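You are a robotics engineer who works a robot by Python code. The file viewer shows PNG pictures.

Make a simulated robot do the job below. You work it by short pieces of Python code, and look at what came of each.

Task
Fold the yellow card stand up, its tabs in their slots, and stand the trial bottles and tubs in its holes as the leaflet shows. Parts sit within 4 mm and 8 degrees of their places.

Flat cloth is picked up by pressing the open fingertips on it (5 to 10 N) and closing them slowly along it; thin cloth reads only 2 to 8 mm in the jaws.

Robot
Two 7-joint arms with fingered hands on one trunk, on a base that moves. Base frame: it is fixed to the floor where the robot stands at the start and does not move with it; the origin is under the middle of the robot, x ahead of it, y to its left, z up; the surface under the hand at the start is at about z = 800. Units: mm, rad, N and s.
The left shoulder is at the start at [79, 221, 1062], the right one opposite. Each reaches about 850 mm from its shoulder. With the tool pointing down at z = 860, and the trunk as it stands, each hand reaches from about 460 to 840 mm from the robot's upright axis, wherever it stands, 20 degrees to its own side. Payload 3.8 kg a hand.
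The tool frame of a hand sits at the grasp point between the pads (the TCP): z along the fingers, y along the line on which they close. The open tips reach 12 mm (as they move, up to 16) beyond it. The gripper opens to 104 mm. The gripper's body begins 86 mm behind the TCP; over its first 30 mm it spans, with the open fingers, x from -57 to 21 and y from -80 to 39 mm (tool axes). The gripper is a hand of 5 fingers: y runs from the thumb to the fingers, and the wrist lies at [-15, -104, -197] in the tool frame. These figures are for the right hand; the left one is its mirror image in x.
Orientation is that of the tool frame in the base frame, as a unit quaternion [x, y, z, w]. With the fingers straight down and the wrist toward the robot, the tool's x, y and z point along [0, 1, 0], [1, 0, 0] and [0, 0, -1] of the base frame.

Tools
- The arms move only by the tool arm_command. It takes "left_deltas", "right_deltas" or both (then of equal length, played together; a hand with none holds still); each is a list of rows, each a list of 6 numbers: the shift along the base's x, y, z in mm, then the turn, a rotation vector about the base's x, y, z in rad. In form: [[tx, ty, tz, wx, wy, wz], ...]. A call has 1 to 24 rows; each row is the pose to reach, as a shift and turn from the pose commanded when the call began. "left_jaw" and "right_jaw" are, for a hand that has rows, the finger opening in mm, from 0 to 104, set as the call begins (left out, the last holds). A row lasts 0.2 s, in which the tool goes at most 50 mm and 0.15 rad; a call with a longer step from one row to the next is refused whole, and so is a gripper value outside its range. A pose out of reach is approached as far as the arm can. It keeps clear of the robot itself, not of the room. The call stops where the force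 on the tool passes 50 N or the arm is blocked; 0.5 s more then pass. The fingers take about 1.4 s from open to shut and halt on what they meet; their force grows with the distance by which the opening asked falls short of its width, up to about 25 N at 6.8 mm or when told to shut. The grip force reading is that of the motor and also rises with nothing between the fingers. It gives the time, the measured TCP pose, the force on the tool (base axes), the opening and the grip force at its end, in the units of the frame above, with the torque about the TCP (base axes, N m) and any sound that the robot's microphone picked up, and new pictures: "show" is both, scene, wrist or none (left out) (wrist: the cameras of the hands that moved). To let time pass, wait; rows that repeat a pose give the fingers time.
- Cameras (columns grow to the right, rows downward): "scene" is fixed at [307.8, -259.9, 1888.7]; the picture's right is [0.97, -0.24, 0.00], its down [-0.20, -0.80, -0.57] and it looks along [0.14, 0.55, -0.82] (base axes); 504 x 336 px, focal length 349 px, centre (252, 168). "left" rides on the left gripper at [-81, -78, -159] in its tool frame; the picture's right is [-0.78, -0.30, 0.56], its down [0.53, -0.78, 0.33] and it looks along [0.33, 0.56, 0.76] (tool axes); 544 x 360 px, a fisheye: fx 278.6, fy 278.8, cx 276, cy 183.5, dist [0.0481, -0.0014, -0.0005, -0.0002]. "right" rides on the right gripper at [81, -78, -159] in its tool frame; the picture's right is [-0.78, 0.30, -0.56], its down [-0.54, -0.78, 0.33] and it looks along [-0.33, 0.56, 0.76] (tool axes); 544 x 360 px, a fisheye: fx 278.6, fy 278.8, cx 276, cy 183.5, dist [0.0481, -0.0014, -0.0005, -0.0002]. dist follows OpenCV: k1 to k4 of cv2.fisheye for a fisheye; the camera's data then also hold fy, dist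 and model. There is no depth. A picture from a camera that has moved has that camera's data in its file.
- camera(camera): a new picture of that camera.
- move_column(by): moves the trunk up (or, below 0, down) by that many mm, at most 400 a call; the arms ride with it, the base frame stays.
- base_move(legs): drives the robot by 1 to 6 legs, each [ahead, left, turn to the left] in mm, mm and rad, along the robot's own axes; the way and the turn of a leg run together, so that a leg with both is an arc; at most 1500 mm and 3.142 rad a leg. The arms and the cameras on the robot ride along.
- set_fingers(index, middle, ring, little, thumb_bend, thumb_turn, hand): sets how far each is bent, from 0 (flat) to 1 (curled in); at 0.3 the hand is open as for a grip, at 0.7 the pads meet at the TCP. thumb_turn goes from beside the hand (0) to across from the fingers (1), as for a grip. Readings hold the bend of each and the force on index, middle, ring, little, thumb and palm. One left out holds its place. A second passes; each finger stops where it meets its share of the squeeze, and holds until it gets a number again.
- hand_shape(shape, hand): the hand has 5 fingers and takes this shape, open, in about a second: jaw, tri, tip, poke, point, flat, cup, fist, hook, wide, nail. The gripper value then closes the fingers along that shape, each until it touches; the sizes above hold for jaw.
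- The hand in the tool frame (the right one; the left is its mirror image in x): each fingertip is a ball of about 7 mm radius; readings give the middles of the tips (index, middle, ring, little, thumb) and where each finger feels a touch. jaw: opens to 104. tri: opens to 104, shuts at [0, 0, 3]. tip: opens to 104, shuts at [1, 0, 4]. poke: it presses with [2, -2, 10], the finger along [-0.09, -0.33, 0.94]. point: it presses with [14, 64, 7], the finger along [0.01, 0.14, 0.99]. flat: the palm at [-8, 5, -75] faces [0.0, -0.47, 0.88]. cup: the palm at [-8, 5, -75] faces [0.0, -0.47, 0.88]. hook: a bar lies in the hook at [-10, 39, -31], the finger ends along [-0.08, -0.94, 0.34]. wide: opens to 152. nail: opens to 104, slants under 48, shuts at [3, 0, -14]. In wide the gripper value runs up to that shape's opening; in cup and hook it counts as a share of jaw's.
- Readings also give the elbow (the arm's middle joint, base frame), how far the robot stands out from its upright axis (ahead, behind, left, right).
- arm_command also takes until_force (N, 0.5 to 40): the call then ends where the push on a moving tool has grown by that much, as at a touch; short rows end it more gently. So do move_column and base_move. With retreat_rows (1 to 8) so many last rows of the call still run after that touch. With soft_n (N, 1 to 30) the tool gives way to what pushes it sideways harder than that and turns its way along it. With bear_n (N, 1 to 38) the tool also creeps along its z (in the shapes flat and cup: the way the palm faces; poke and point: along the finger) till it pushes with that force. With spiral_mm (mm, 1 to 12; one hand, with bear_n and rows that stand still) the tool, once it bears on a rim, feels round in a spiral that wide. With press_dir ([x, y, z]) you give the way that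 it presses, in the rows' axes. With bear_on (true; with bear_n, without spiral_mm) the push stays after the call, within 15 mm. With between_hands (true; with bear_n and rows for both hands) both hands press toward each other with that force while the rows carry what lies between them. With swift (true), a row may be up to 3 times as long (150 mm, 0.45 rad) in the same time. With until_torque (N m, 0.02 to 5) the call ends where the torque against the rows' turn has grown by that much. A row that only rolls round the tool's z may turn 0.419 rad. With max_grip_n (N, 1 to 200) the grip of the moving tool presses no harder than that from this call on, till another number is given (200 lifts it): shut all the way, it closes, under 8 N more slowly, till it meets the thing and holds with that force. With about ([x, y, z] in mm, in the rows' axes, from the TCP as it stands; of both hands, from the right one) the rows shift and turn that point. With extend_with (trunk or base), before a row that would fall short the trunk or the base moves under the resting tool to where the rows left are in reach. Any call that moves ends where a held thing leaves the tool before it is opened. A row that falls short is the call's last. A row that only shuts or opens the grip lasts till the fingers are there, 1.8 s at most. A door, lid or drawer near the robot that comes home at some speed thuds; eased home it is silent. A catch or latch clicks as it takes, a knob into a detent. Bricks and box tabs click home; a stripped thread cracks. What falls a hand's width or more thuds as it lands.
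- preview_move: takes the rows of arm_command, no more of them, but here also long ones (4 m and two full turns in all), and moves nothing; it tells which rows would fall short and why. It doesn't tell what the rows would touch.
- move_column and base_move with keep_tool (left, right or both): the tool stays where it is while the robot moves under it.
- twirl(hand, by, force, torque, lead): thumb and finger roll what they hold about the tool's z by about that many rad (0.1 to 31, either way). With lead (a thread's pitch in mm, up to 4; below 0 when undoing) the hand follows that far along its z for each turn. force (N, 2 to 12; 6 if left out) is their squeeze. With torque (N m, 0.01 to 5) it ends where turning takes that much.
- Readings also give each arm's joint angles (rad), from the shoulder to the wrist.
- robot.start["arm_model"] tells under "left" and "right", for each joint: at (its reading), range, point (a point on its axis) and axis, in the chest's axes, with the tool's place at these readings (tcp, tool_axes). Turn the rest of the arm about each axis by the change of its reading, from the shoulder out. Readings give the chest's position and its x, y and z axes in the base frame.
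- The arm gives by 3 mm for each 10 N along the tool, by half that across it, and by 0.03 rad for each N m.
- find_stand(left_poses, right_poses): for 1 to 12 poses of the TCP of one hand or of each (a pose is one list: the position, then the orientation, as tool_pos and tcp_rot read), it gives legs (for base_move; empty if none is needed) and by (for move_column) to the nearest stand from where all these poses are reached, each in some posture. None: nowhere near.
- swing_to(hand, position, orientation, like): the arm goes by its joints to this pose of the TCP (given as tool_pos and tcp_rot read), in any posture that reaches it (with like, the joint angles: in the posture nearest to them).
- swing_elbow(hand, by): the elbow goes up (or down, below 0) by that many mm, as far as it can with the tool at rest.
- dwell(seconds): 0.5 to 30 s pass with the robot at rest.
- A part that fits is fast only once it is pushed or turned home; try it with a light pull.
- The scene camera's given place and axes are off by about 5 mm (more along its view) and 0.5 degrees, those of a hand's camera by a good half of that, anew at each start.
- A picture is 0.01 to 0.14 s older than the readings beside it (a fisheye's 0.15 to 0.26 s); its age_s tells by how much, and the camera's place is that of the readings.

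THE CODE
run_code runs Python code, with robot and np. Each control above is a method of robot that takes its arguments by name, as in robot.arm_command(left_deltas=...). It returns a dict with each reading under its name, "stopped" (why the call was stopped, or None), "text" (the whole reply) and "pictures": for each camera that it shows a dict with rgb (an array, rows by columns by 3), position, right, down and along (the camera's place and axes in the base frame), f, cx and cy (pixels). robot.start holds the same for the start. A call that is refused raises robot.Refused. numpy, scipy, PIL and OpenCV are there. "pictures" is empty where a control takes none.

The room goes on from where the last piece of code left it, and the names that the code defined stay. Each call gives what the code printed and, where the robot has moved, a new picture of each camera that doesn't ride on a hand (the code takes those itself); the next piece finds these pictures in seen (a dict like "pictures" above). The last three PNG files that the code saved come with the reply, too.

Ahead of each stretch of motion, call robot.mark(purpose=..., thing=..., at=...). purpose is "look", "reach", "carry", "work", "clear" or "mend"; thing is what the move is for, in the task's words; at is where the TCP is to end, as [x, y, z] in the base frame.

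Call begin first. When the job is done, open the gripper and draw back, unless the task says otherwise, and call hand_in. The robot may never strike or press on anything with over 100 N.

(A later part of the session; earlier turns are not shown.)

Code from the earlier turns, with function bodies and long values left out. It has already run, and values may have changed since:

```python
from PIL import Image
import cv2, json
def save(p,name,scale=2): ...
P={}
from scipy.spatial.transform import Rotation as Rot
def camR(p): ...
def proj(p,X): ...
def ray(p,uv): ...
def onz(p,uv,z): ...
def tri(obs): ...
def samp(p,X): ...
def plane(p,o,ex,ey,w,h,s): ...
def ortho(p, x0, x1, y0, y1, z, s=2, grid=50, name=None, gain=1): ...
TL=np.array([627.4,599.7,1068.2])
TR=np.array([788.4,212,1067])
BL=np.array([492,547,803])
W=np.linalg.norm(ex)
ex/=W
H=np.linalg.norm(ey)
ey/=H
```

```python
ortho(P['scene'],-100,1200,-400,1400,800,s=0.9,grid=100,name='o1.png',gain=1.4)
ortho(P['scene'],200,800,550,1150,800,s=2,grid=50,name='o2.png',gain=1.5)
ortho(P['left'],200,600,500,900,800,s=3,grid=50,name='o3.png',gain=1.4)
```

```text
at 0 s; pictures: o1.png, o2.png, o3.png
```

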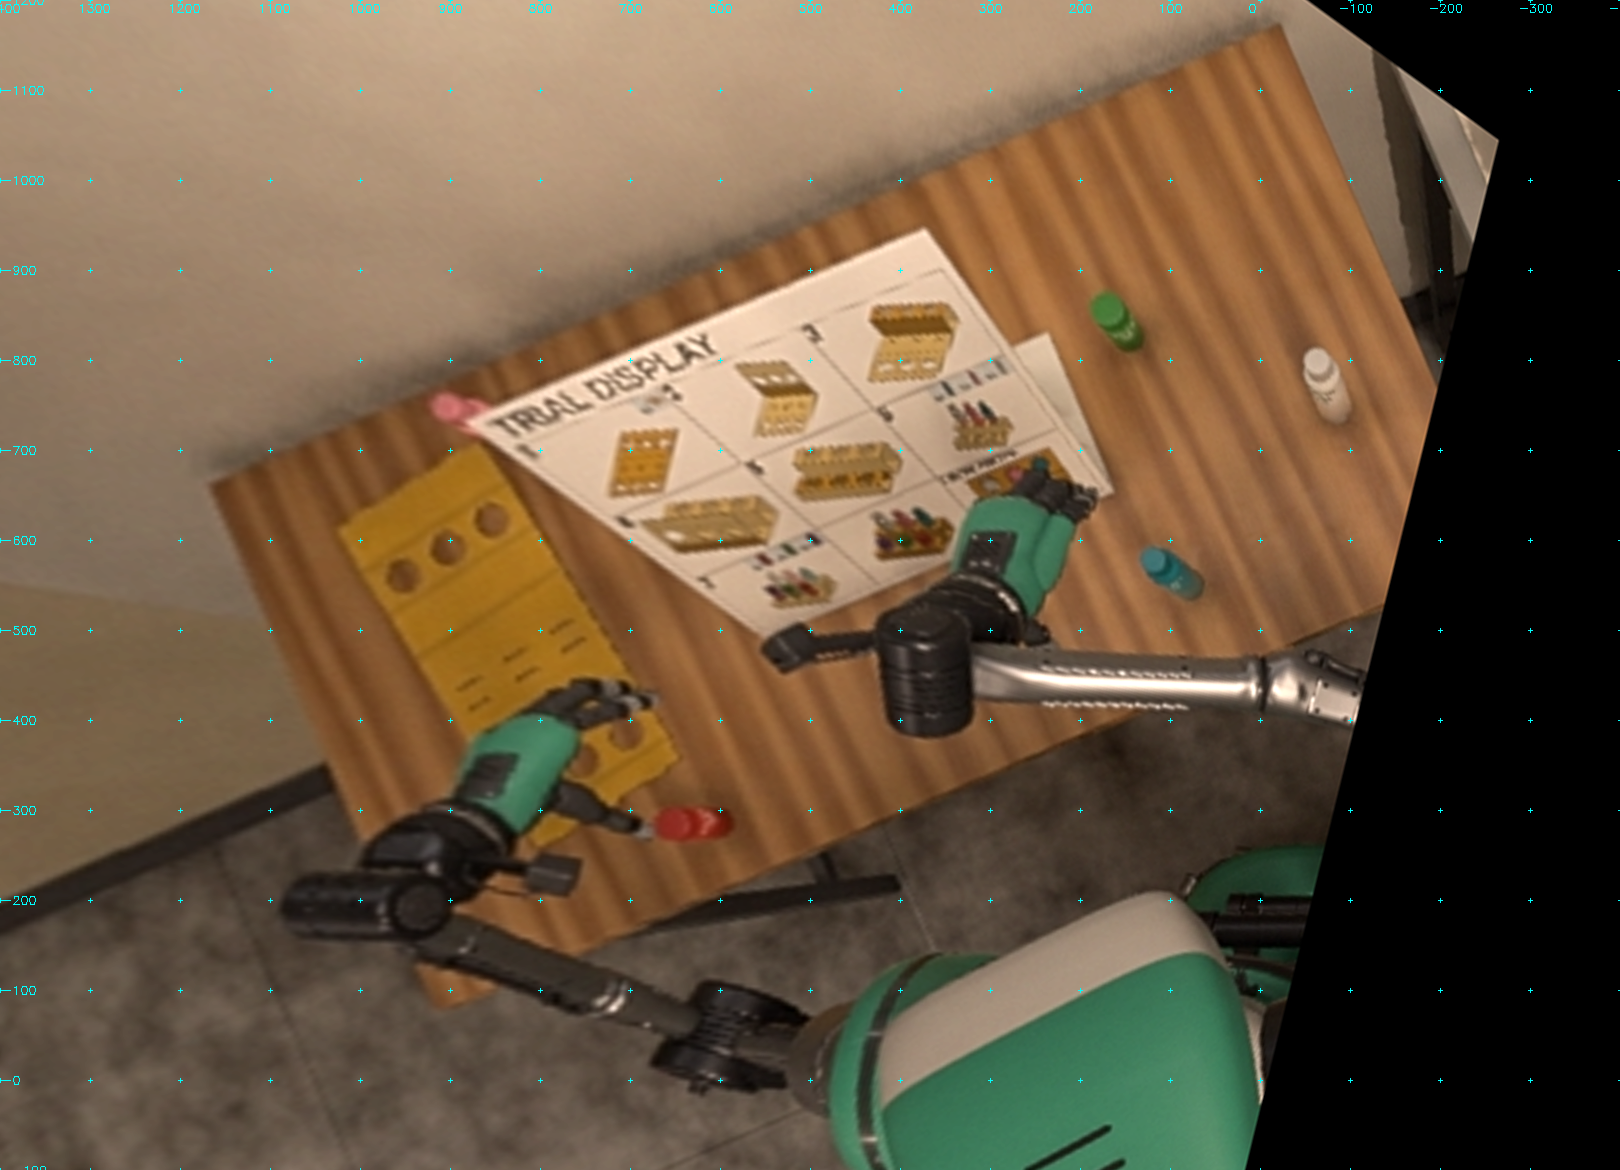

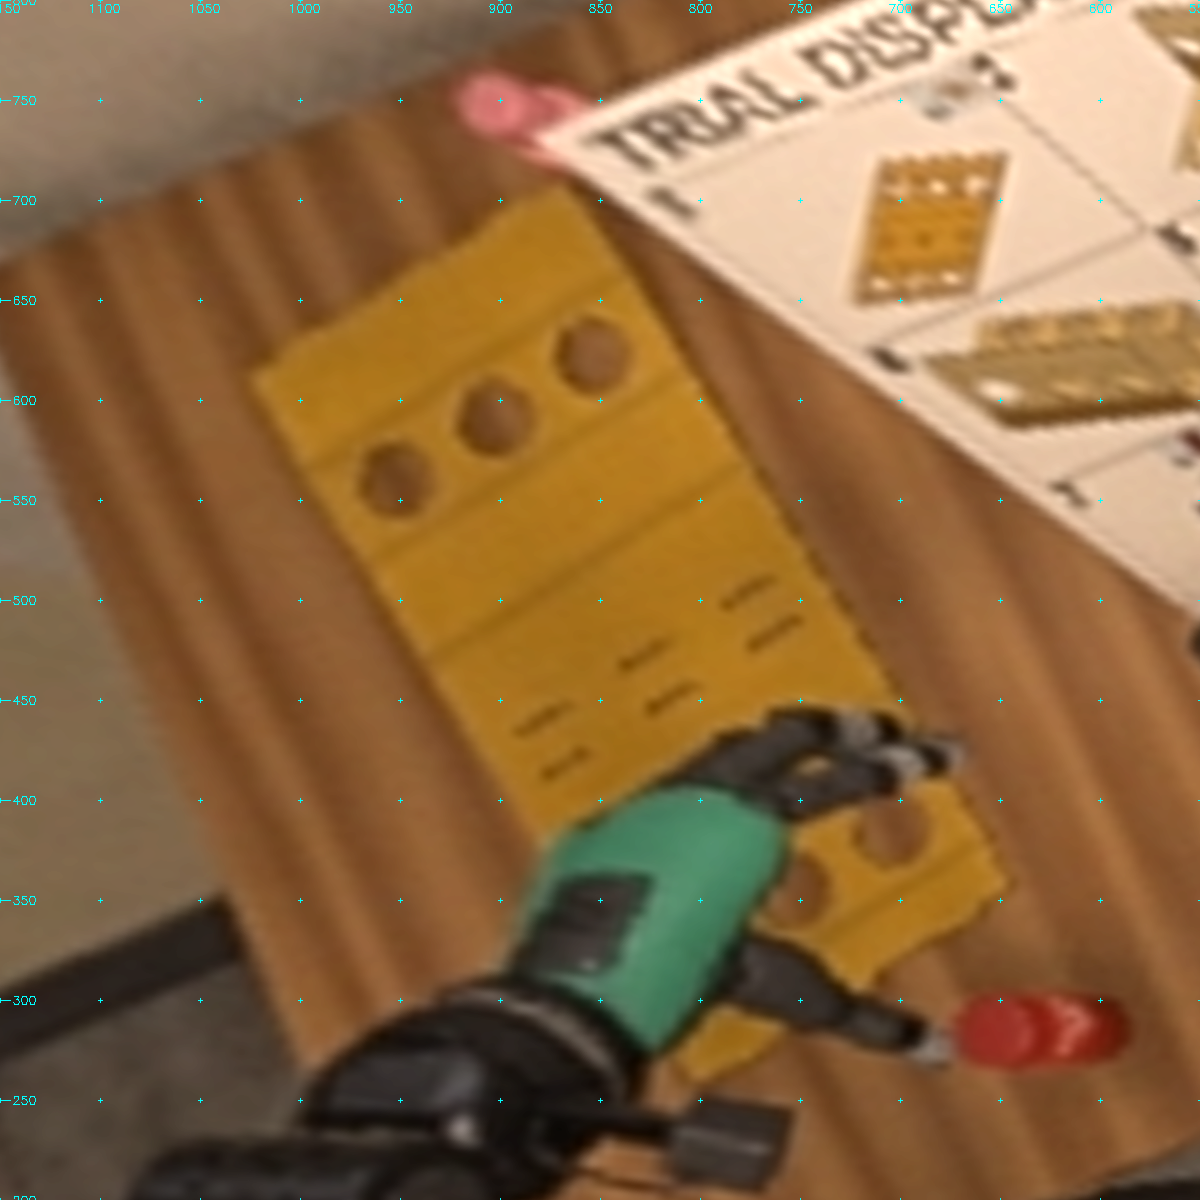

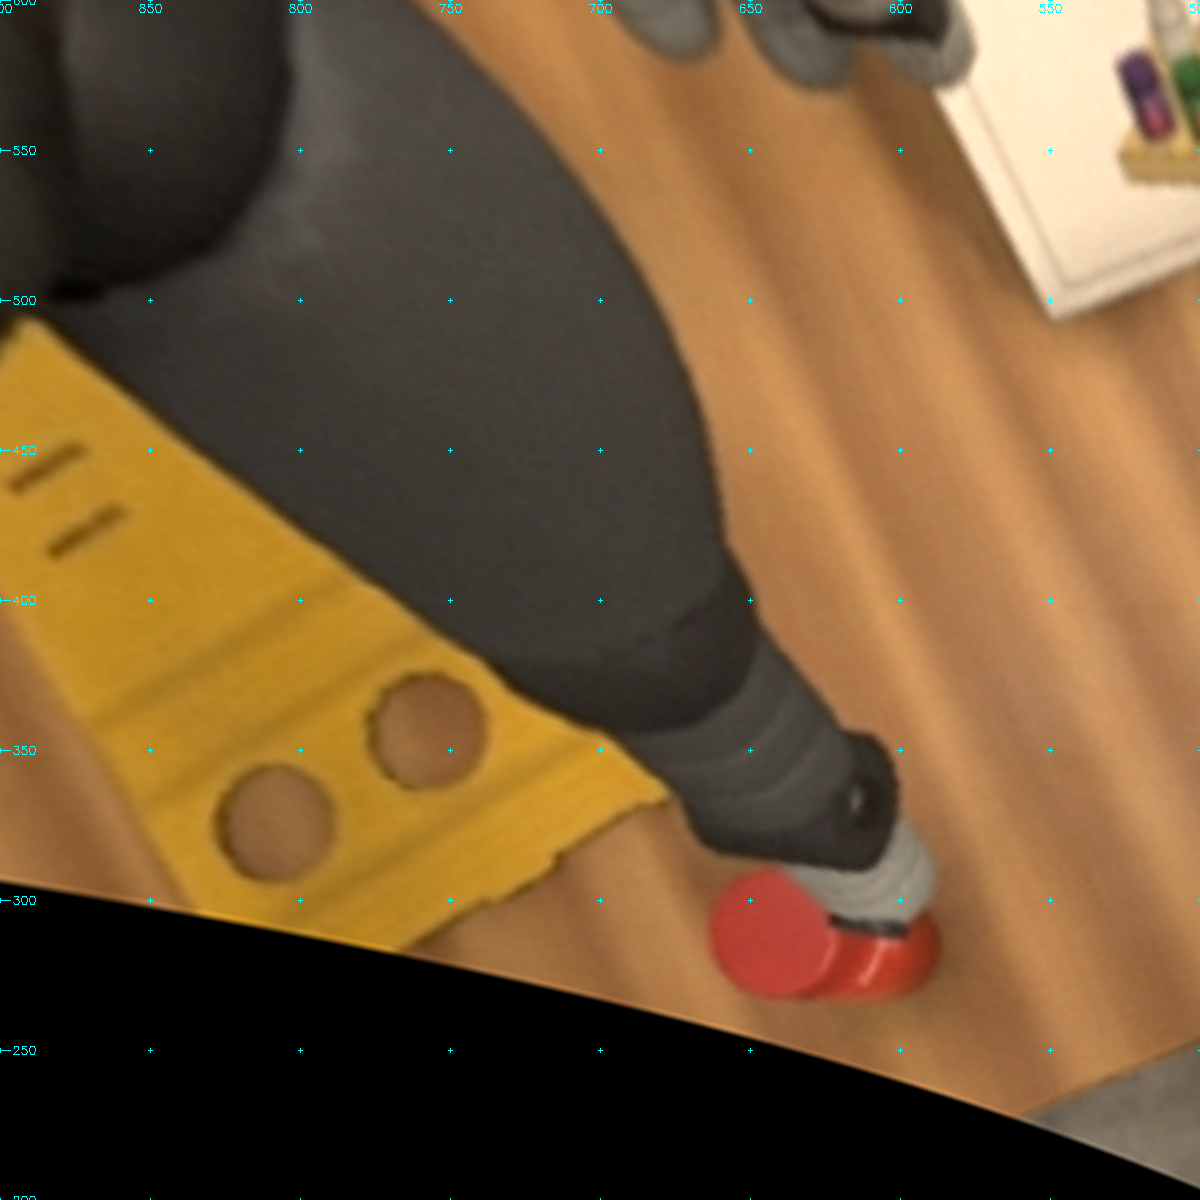

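```python
print('leg foot',onz(P['scene'],np.array([546,592])/3,0))
print('base front (right cam)',onz(P['right'],np.array([[200,990],[130,1040],[280,1020],[420,1078]])/3,150))
print('base front (left cam)',onz(P['left'],np.array([[1487,880],[1530,975],[1540,800],[1630,720]])/3,150))
print('base (scene)',onz(P['scene'],np.array([[590,860],[655,960],[640,900]])/3,150))
print('wall foot',onz(P['scene'],np.array([[345,5],[560,225]])/3,0))
print('bin',onz(P['scene'],np.array([[0,157],[105,105]])/3,0))
def crop(p,x0,y0,x1,y1,name,s=6,gain=1.4):
    im=Image.fromarray(np.clip(p['rgb']*float(gain),0,255).astype(np.uint8)).crop((x0,y0,x1,y1)); im=im.resize((int(im.width*s),int(im.height*s)),Image.BICUBIC); im.save(name)
crop(P['scene'],120,100,280,336,'c1.png',5,2.2)
AM=robot.start['arm_model']
def fk(h,q,full=False):
    m=AM[h]; R=np.eye(3); t=np.zeros(3); pts=[];axs=[]
    for i in range(7):
        p=np.array(m['point'][i]); a=np.array(m['axis'][i]); a=a/np.linalg.norm(a)
        pts.append(R@p+t); axs.append(R@a)
        Ri=Rot.from_rotvec(a*(q[i]-m['at'][i])).as_matrix()
        t=t+R@(p-Ri@p); R=R@Ri
    T=np.array(m['tool_axes']).T; u,s,vt=np.linalg.svd(T); T=u@vt
    if full: return R@np.array(m['tcp'])+t,R@T,np.array(pts),np.array(axs)
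    return R@np.array(m['tcp'])+t,R@T
for h in ['left','right']:
    p,R,pts,axs=fk(h,AM[h]['at'],True)
    print(h,'joint pts in tool',(pts-p)@R); print(np.round(axs@R,2).tolist())
    p,R,pts,axs=fk(h,np.zeros(7),True); print(p,np.round(R,2).tolist()); print(pts); print(np.round(axs,2).tolist())
print(robot.start['text'])
print([m for m in dir(robot) if not m.startswith('_')])
```

```text
leg foot [144.7 894.2  -0. ]
base front (right cam) [[204.1 226.  150. ]
 [108.1 275.6 150. ]
 [217.1 126.7 150. ]
 [223.7 -55.1 150. ]]
base front (left cam) [[164.2 279.6 150. ]
 [ 47.4 283.2 150. ]
 [207.9 185.5 150. ]
 [223.2  48.9 150. ]]
base (scene) [[162.6 283.7 150. ]
 [237.3 108.2 150. ]
 [230.7 202.1 150. ]]
wall foot [[-208.3 3244.9    0. ]
 [ 326.8 2013.5    0. ]]
bin [[-1177.   2680.      0. ]
 [ -912.7  2865.2     0. ]]
left joint pts in tool [[-337.4 -261.2  -37.4]
 [-268.4 -261.2  -37.4]
 [-193.3 -266.4    7.4]
 [  -4.2 -263.5   90.5]
 [  21.6 -208.5   -0.1]
 [  15.  -104.4 -197.3]
 [  15.   -71.4 -153.3]]
[[-1.0, 0.0, 0.0], [0.0, 0.99, 0.11], [-0.86, 0.06, -0.51], [-0.22, 0.86, 0.46], [0.03, -0.47, 0.88], [-1.0, -0.03, 0.02], [-0.0, -0.6, -0.8]]
[   4.6  206.1 -840.3] [[0.0, 0.8, -0.6], [1.0, 0.0, 0.0], [0.0, -0.6, -0.8]]
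[[  39.7  151.9    0.2]
 [  39.7  220.9    0.2]
 [  39.7  220.9  -87.4]
 [  69.3  220.9 -291.8]
 [  39.8  221.  -396.8]
 [  39.9  221.  -619.9]
 [  39.8  221.  -674.8]]
[[0.0, -1.0, -0.0], [1.0, 0.0, 0.0], [-0.0, -0.0, 1.0], [0.0, -1.0, -0.0], [-0.0, -0.0, 1.0], [0.0, -1.0, -0.0], [-0.0, -0.0, 1.0]]
right joint pts in tool [[-246.5 -408.4   39.7]
 [-315.6 -408.4   39.7]
 [-322.6 -325.    14. ]
 [-311.9 -131.6  -57.5]
 [-219.3 -103.7 -107.8]
 [ -14.9 -104.5 -197.3]
 [ -15.   -71.3 -153.3]]
[[-1.0, -0.0, -0.0], [-0.0, 0.29, 0.96], [-0.08, 0.95, -0.29], [-0.38, -0.3, -0.87], [0.92, -0.0, -0.4], [0.25, -0.77, 0.58], [-0.0, 0.6, 0.8]]
[   4.7 -206.3 -840.1] [[-0.0, 0.8, -0.6], [1.0, 0.0, 0.0], [0.0, -0.6, -0.8]]
[[  39.7 -152.2    0.2]
 [  39.7 -221.3    0.2]
 [  39.7 -221.3  -87.4]
 [  69.4 -221.3 -291.8]
 [  39.8 -221.3 -396.7]
 [  39.9 -221.3 -619.7]
 [  39.9 -221.3 -674.8]]
[[0.0, -1.0, -0.0], [-1.0, 0.0, -0.0], [0.0, 0.0, -1.0], [-0.0, -1.0, -0.0], [0.0, 0.0, -1.0], [0.0, -1.0, -0.0], [0.0, 0.0, -1.0]]
time_s: 0.0
left_tool_pos: [340.9, 489.8, 1024.3]
left_tcp_rot: [0.707, 0.707, -0.001, 0.0]
left_contact_force: [0.5, 0.5, -0.1]
left_moment: [0.0, 0.0, -0.03]
left_width: 103.5
left_grasp_force: 0.0
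left_shape: jaw
left_bend: [0.3, 0.3, 0.3, 0.3, 0.3, 0.97]
left_finger forces: [0.0, 0.0, 0.0, 0.1, 0.0, 0.0]
left_fingertips: [[-5.8, 58.2, 3.3], [11.0, 59.5, 4.4], [28.4, 60.4, 0.9], [43.6, 56.7, -19.4], [0.0, -58.2, 2.0]]
left_joint angles: [0.131, 1.03, 1.138, 2.1, 1.367, -2.011, 0.033]
left_elbow: [78.9, 484.1, 934.4]
right_tool_pos: [486.9, 94.5, 1102.4]
right_tcp_rot: [0.707, 0.707, 0.001, 0.0]
right_contact_force: [0.2, 0.8, -0.3]
right_moment: [-0.03, -0.02, 0.02]
right_width: 103.6
right_grasp_force: 0.0
right_shape: jaw
right_bend: [0.3, 0.3, 0.3, 0.3, 0.3, 0.97]
right_finger forces: [0.1, 0.0, 0.1, 0.0, 0.0, 0.0]
right_fingertips: [[6.5, 58.2, 2.2], [-10.9, 59.2, 3.6], [-27.8, 58.8, 0.0], [-43.0, 56.9, -18.5], [0.1, -59.6, 1.8]]
right_joint angles: [2.114, 0.08, -1.176, 1.531, -1.953, 1.899, -1.826]
right_elbow: [354.7, -215.2, 1160.7]
trunk travel left (down, up): [-150.0, 306.0]
robot x, y, heading: [-2.0, -1.2, 0.0]
stands out: [564.0, 316.0, 552.0, 301.0]
chest position: [40.7, 0.4, 1072.6]
chest axes: [[0.97, 0.0, -0.243], [0.0, 1.0, -0.0002], [0.243, 0.0001, 0.97]]
['Refused', 'start']
at 0 s; pictures: c1.png
```

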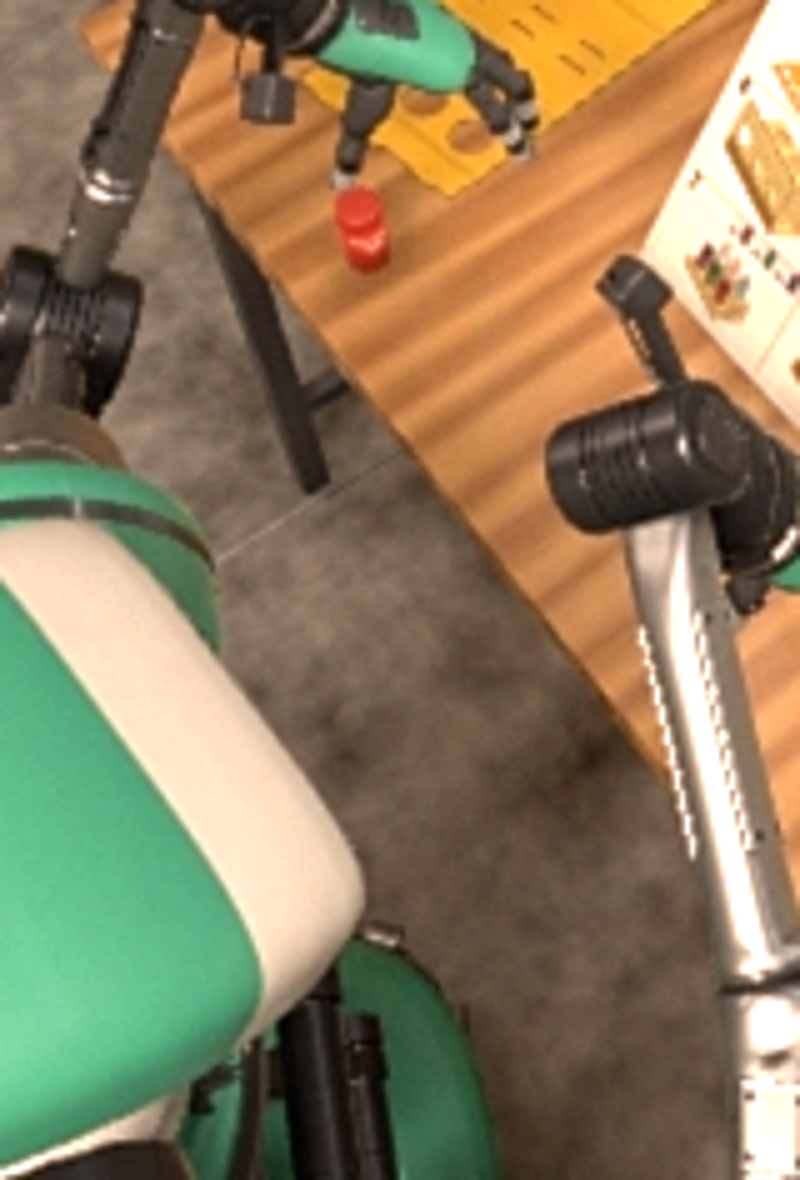

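```python
def Rz(t): return Rot.from_rotvec([0,0,t]).as_matrix()
def Rax(a,t): a=np.asarray(a,float); return Rot.from_rotvec(a/np.linalg.norm(a)*t).as_matrix()
D=np.deg2rad
R0=np.array([[0,1,0],[1,0,0],[0,0,-1.]]).T
def quat(R): return Rot.from_matrix(R).as_quat().tolist()
class Frame:
    def __init__(s,o,th): s.o=np.array(o,float); s.th=th; s.R=Rz(th)
    def w(s,p): return s.o+np.asarray(p,float)@s.R.T
    def l(s,p): return (np.asarray(p,float)-s.o)@s.R
# card corners from the scene ortho
cs=np.array([[614,1024],[707,866],[358,645],[262,805]],float)
d=(cs[0]+cs[1]-cs[2]-cs[3])/2; th=np.arctan2(d[1],d[0]); print(np.rad2deg(th),np.linalg.norm(d))
C=Frame([461,820,800],th)
def orthoF(p,F,a0,a1,b0,b1,z=0,s=3,grid=20,name=None,gain=1.4):
    im=plane(p,F.w([a1,b1,z]),F.R@[0,-1,0],F.R@[-1,0,0],b1-b0,a1-a0,s)
    im=np.clip(im*float(gain),0,255).astype(np.uint8)
    if grid:
        for x in np.arange(np.ceil(a0/grid)*grid,a1+1,grid):
            r=int((a1-x)*s); cv2.putText(im,str(int(x)),(2,r+4),0,0.4,(0,255,255),1)
            for y in np.arange(np.ceil(b0/grid)*grid,b1+1,grid):
                c=int((b1-y)*s); cv2.drawMarker(im,(c,r),(0,255,255),cv2.MARKER_CROSS,3,1)
        for y in np.arange(np.ceil(b0/grid)*grid,b1+1,grid):
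            c=int((b1-y)*s); cv2.putText(im,str(int(y)),(c-12,12),0,0.4,(0,255,255),1)
    if name: Image.fromarray(im).save(name)
    return im
orthoF(P['scene'],C,-400,380,-320,340,s=1.6,grid=40,name='o1.png')
for a in [100,240,300]:
    pR=list(C.w([a,0,10]))+quat(C.R@R0)
    print(a,robot.find_stand(right_poses=[pR])['text'])
```

```text
32.11545437040485 413.82393599210764
100 legs: [[75.0, 525.0, 0.0], [0.0, 0.0, 0.524]]
by: 0.0
240 legs: [[75.0, 525.0, 0.0], [0.0, 0.0, 1.047]]
by: 0.0
300 legs: [[75.0, 525.0, 0.0], [0.0, 0.0, 1.571]]
by: 0.0
at 0 s; pictures: scene, o1.png
```

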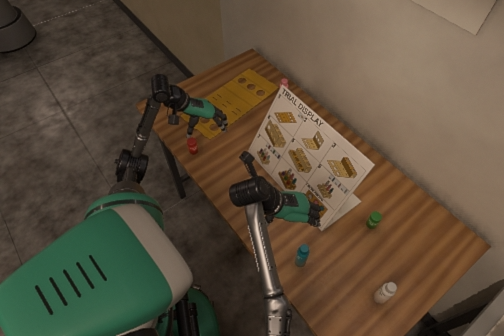

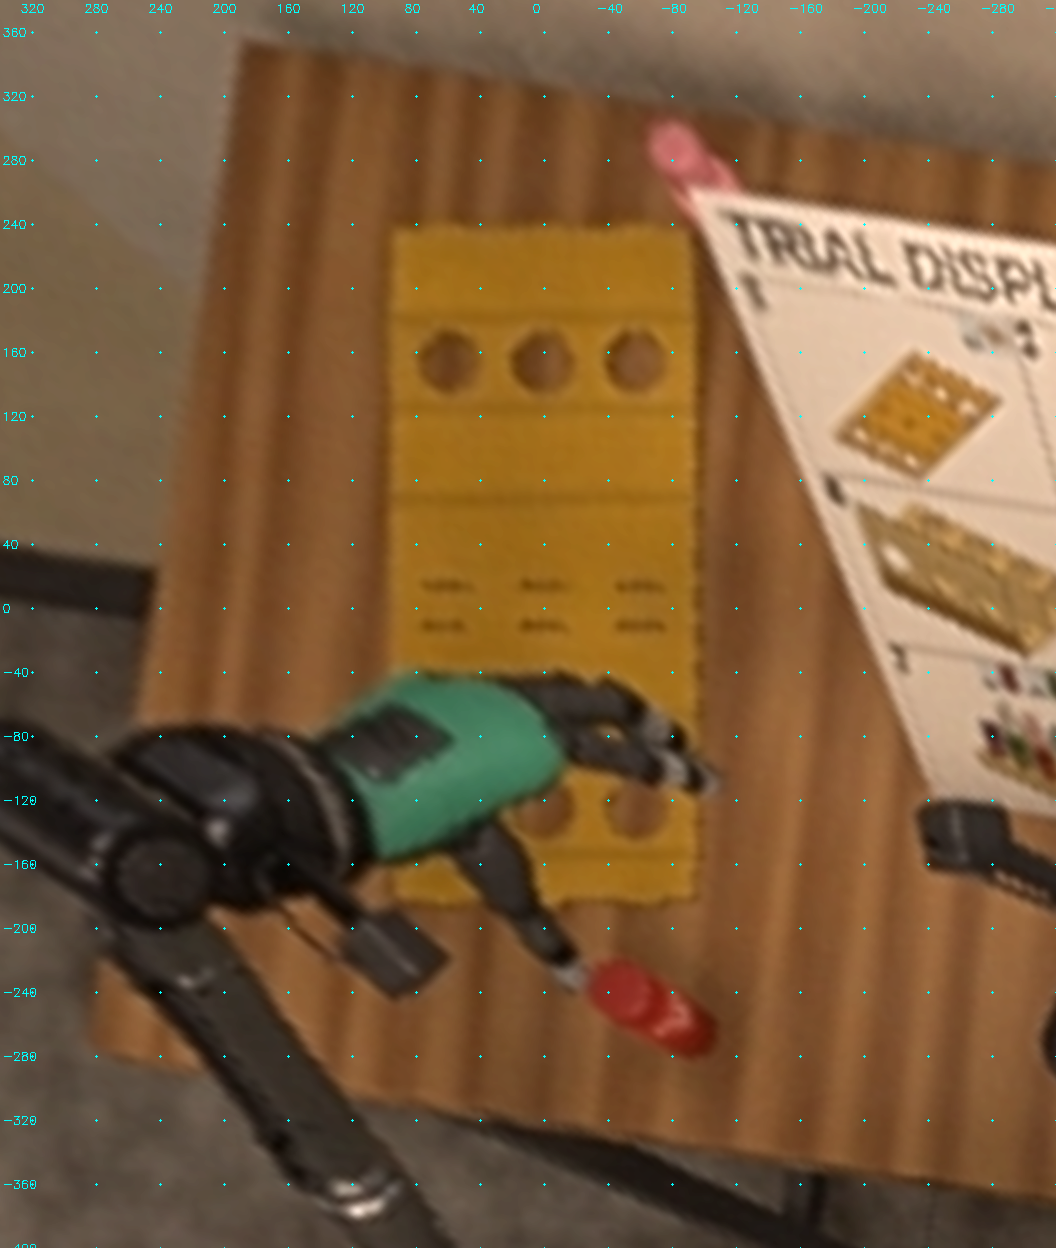

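```python
S=dict(robot.start); LOG=[]
def upd(r):
    for k,v in r.items():
        if k!='pictures': S[k]=v
    for c,p in (r.get('pictures') or {}).items(): P[c]=p
    return r
def pose(h): return np.array(S[h+'_tool_pos'],float),Rot.from_quat(S[h+'_tcp_rot']).as_matrix()
def cam(c):
    r=robot.camera(camera=c); upd(r); LOG.append((c,P[c],dict(S))); return P[c]
def tips(h):
    p,R=pose(h); return p+np.array(S[h+'_fingertips'])@R.T
def rep(r=None,hs=('left','right'),F=None):
    F=F or C
    if r is not None: print('t',r.get('time_s'),'stopped:',r.get('stopped'),'|',[l for l in r['text'].split('\n') if not (l.startswith('left_') or l.startswith('right_') or l.startswith('chest') or l.startswith('time_s') or l.startswith('stands') or l.startswith('trunk') or l.startswith('robot x'))])
    for h in hs:
        p,R=pose(h); Rl=F.R.T@R
        print(h,'pos',F.l(p),'y',np.round(Rl[:,1],2).tolist(),'z',np.round(Rl[:,2],2).tolist(),'F',np.array(S[h+'_contact_force'])@F.R,'w',S[h+'_width'],'ff',S[h+'_finger forces'],'q',np.round(S[h+'_joint angles'],2).tolist())
def arc_leg(x,y,th):
    x0,y0,t0=S['robot x, y, heading']; dt=th-t0; d=Rz(-t0)[:2,:2]@[x-x0,y-y0]
    if abs(dt)>1e-4:
        V=np.array([[np.sin(dt),-(1-np.cos(dt))],[1-np.cos(dt),np.sin(dt)]])/dt; d=np.linalg.solve(V,d)
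    return [float(d[0]),float(d[1]),float(dt)]
goal=C.w([-625,70,0]); print(goal, 'u',goal[:2]@[.924,.383])
mid=np.array([-75,330.])
l1=arc_leg(mid[0],mid[1],C.th); l2=Rz(-C.th)[:2,:2]@(goal[:2]-mid); print(l1,l2)
robot.mark(purpose='reach',thing='yellow card stand',at=C.w([0,0,200]).tolist())
r=upd(robot.base_move(legs=[l1])); rep(r); print(S['robot x, y, heading'])
if np.hypot(*(np.array(S['robot x, y, heading'][:2])-mid))<40 and not r['stopped']:
    r=upd(robot.base_move(legs=[arc_leg(goal[0],goal[1],C.th)])); rep(r); print(S['robot x, y, heading'])
for c in ['left','right']: save(cam(c),c+'.png',2)
```

```text
[-105.6  547.   800. ] u 111.95751472797141
[21.7435459110171, 342.9417911888829, 0.5605204195375671] [ 89.5 200.1]
t 2.9 stopped: None | []
left pos [-373.5  362.9  224.4] y [1.0, 0.0, -0.0] z [-0.0, -0.0, -1.0] F [ 0.7  0.2 -0.3] w 103.5 ff [0.1, 0.0, 0.0, 0.0, 0.1, 0.0] q [0.13, 1.03, 1.14, 2.1, 1.37, -2.01, 0.03]
right pos [-225.2  -31.7  301.9] y [1.0, 0.0, 0.0] z [0.0, 0.0, -1.0] F [0.9 0.5 1.2] w 103.6 ff [0.0, 0.1, 0.0, 0.1, 0.0, 0.1] q [2.12, 0.08, -1.18, 1.53, -1.95, 1.9, -1.83]
[-73.4, 330.9, 0.563]
t 4.7 stopped: None | []
left pos [-286.7  559.5  226.2] y [1.0, 0.0, -0.0] z [-0.0, 0.0, -1.0] F [ 0.3 -1.  -0.3] w 103.5 ff [0.1, 0.0, 0.1, 0.0, 0.1, 0.0] q [0.13, 1.03, 1.14, 2.1, 1.37, -2.01, 0.03]
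right pos [-137.1  164.8  303.1] y [1.0, 0.0, 0.0] z [0.0, 0.0, -1.0] F [-0.1 -1.3  0.8] w 103.6 ff [0.1, 0.0, 0.1, 0.1, 0.0, 0.1] q [2.12, 0.08, -1.18, 1.53, -1.95, 1.9, -1.83]
[-109.6, 545.9, 0.556]
at 5 s; pictures: scene, left.png, right.png
```

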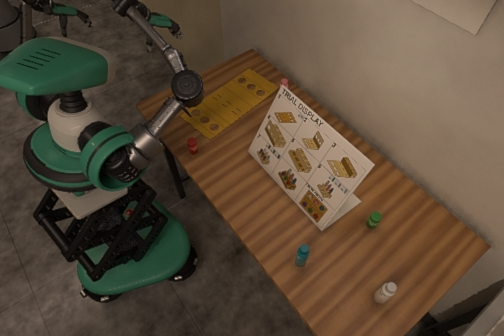

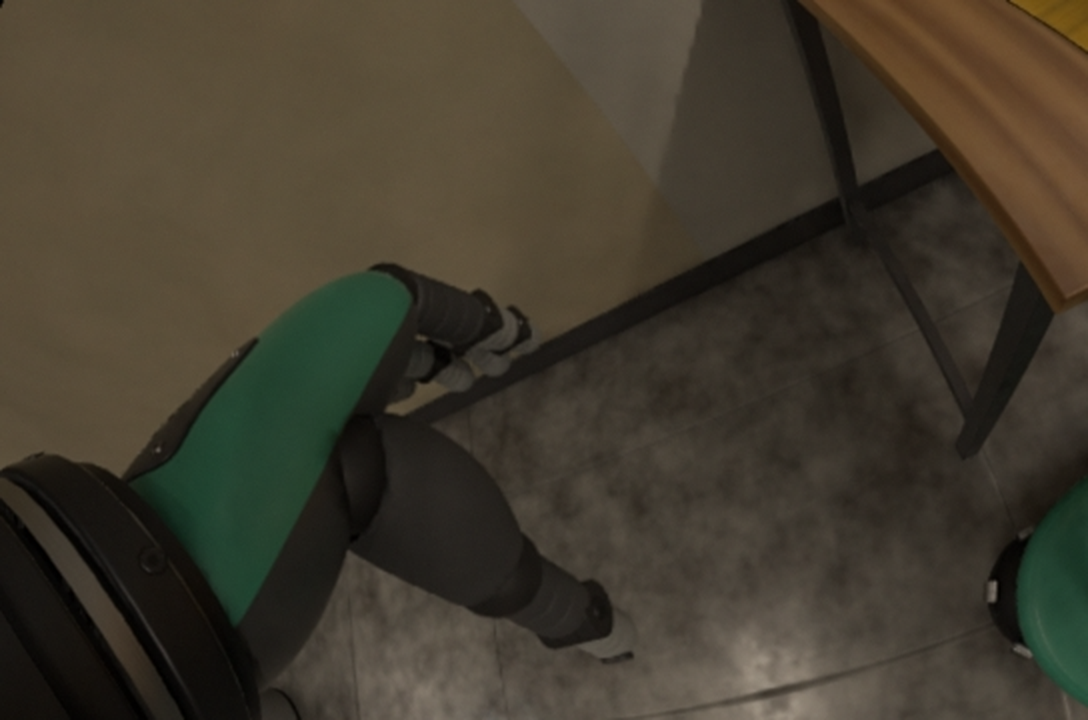

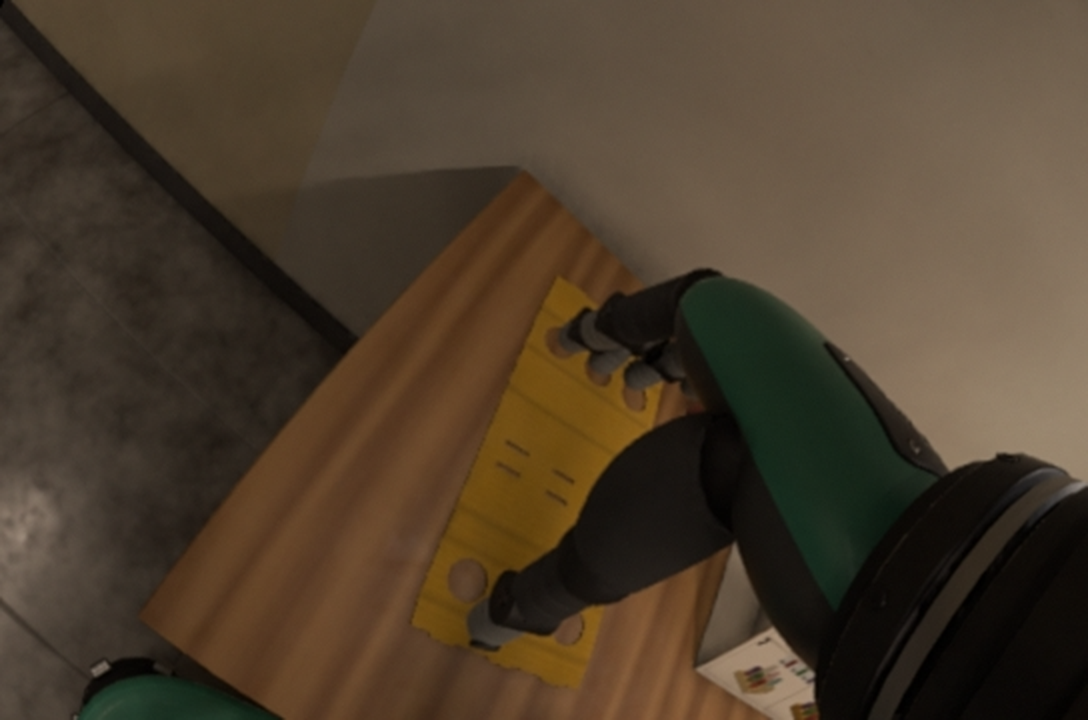

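```python
cam('scene')
a=orthoF(P['right'],C,-220,280,-120,130,s=2.4,grid=20,gain=1.8)
b=orthoF(P['scene'],C,-220,280,-120,130,s=2.4,grid=20,gain=1.5)
Image.fromarray(np.hstack([a,b])).save('o1.png')
crop(P['scene'],0,0,260,336,'c1.png',4,1.7)
print(S['chest position'],S['chest axes'],S['stands out'])
```

```text
[-72.7, 568.1, 1072.3] [[0.8207, 0.5175, -0.242], [-0.5329, 0.8462, 0.0022], [0.206, 0.1271, 0.9703]] [563.0, 345.0, 550.0, 308.0]
at 5 s; pictures: o1.png, c1.png
```

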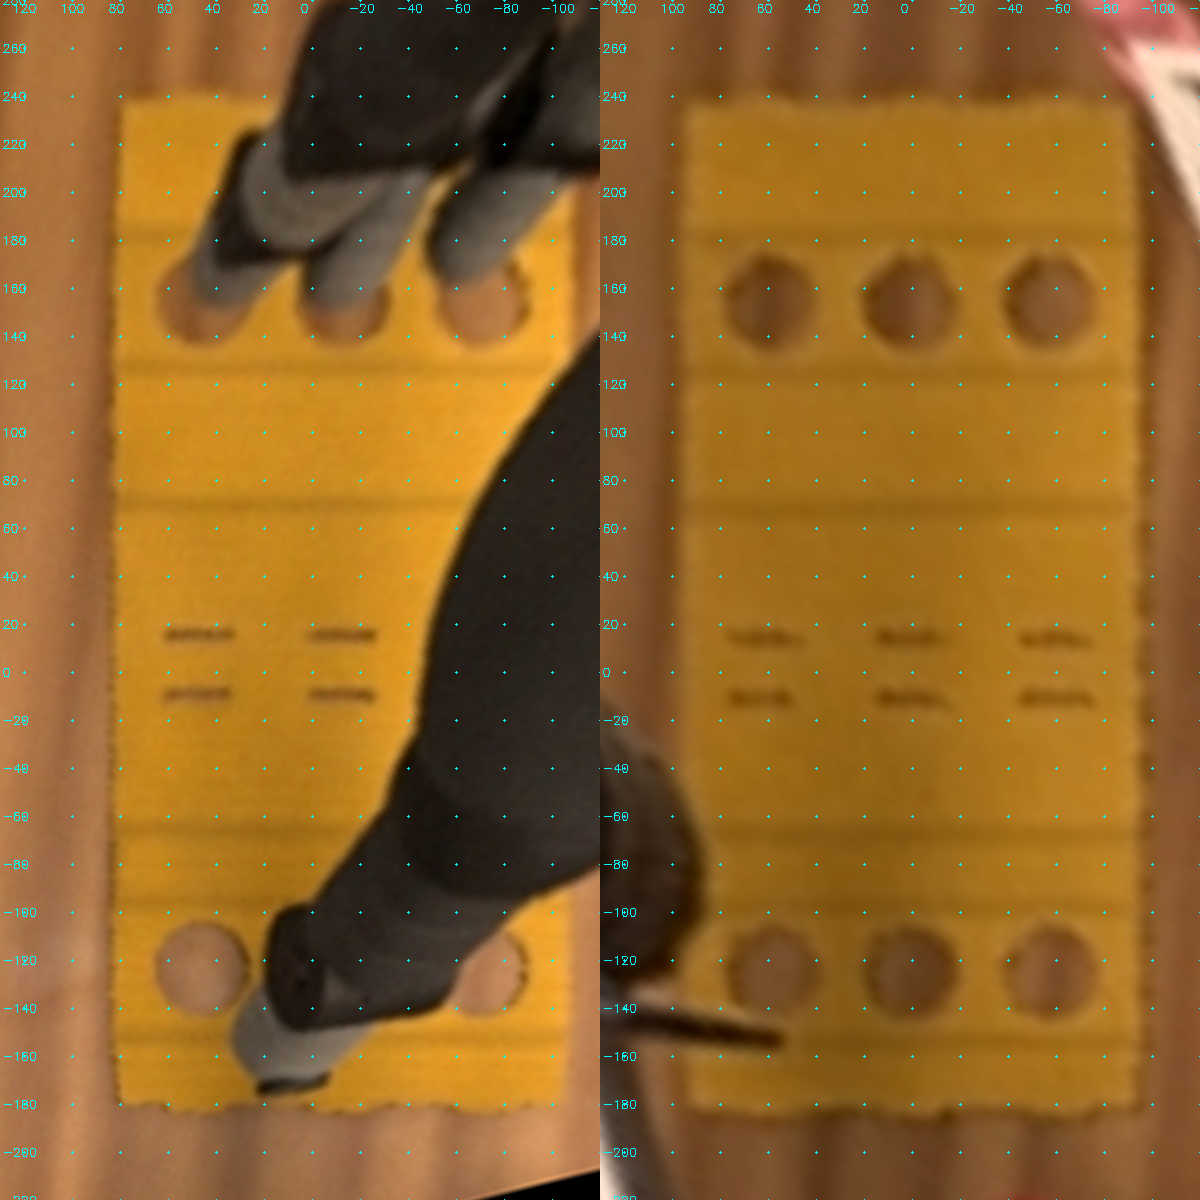

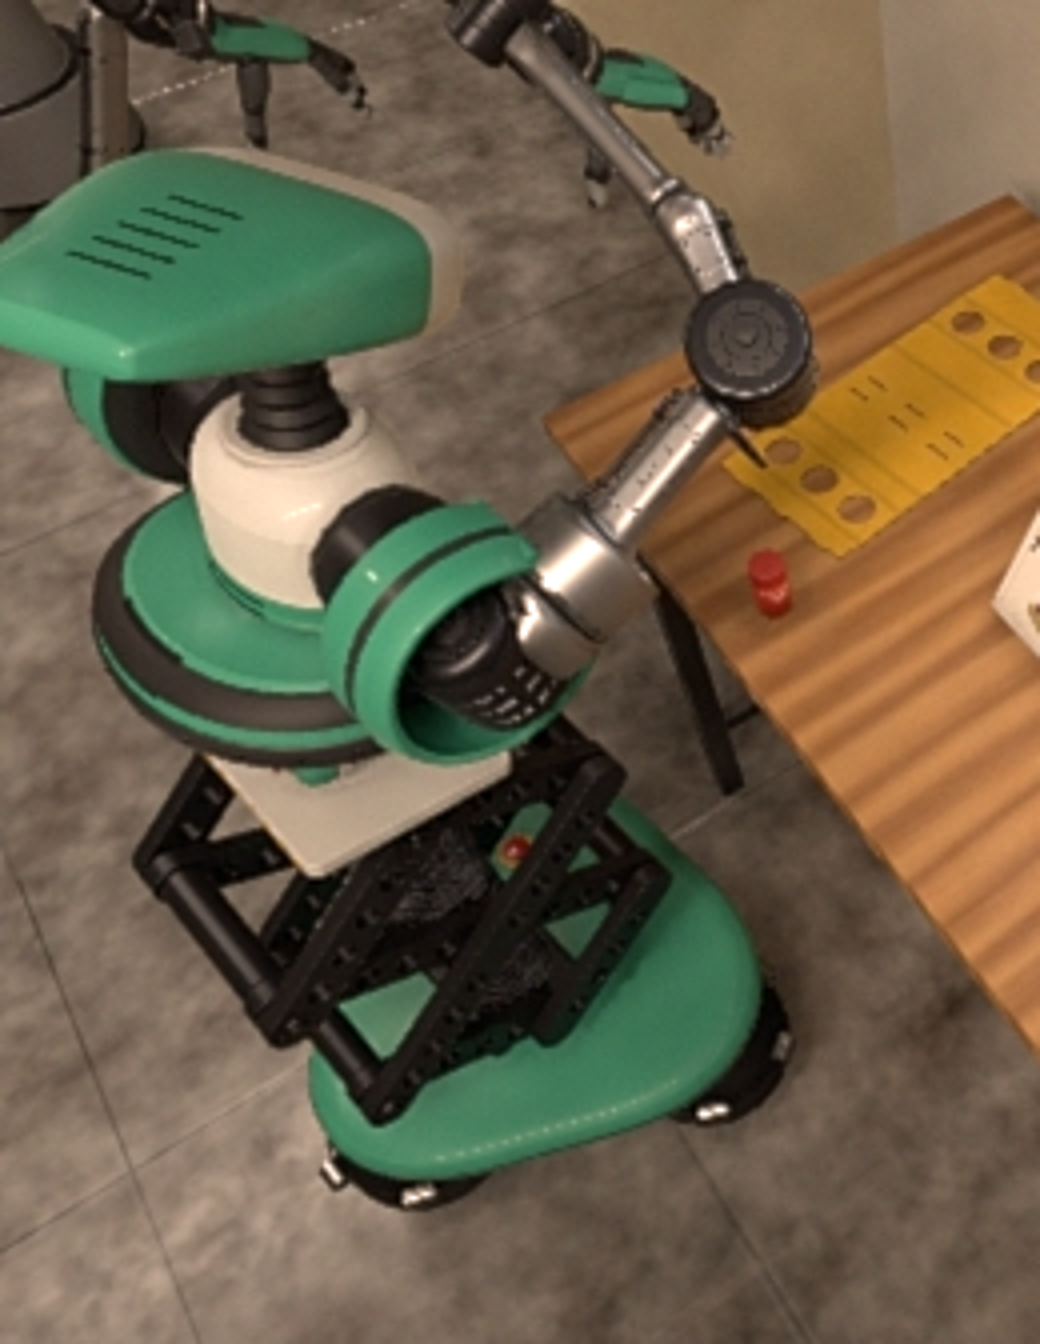

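```python
robot.mark(purpose='reach',thing='yellow card stand',at=C.w([140,90,30]).tolist())
r=upd(robot.hand_shape(shape='flat',hand='left')); print(r['left_fingertips'],r['left_bend'],r['left_width'])
r=upd(robot.hand_shape(shape='nail',hand='right')); print(r['right_fingertips'],r['right_bend'],r['right_width'])
for c in ['left','right']: save(cam(c),c+'.png',2)
cam('scene'); crop(P['scene'],20,0,220,90,'c1.png',7,1.7)
```

```text
[[-10.7, 94.2, -21.2], [10.4, 101.6, -14.8], [31.9, 91.8, -17.7], [52.4, 71.5, -29.8], [-45.3, 52.6, -45.0]] [0.01, 0.04, 0.06, 0.08, 0.73, 0.21] 0.0
[[1.1, 58.1, 3.6], [-9.4, -3.5, -46.5], [-25.7, -7.0, -51.5], [-37.0, -8.9, -56.8], [0.1, -59.6, 1.8]] [0.31, 0.92, 0.93, 0.92, 0.3, 0.97] 103.1
at 6 s; pictures: scene, left.png, right.png, c1.png
```

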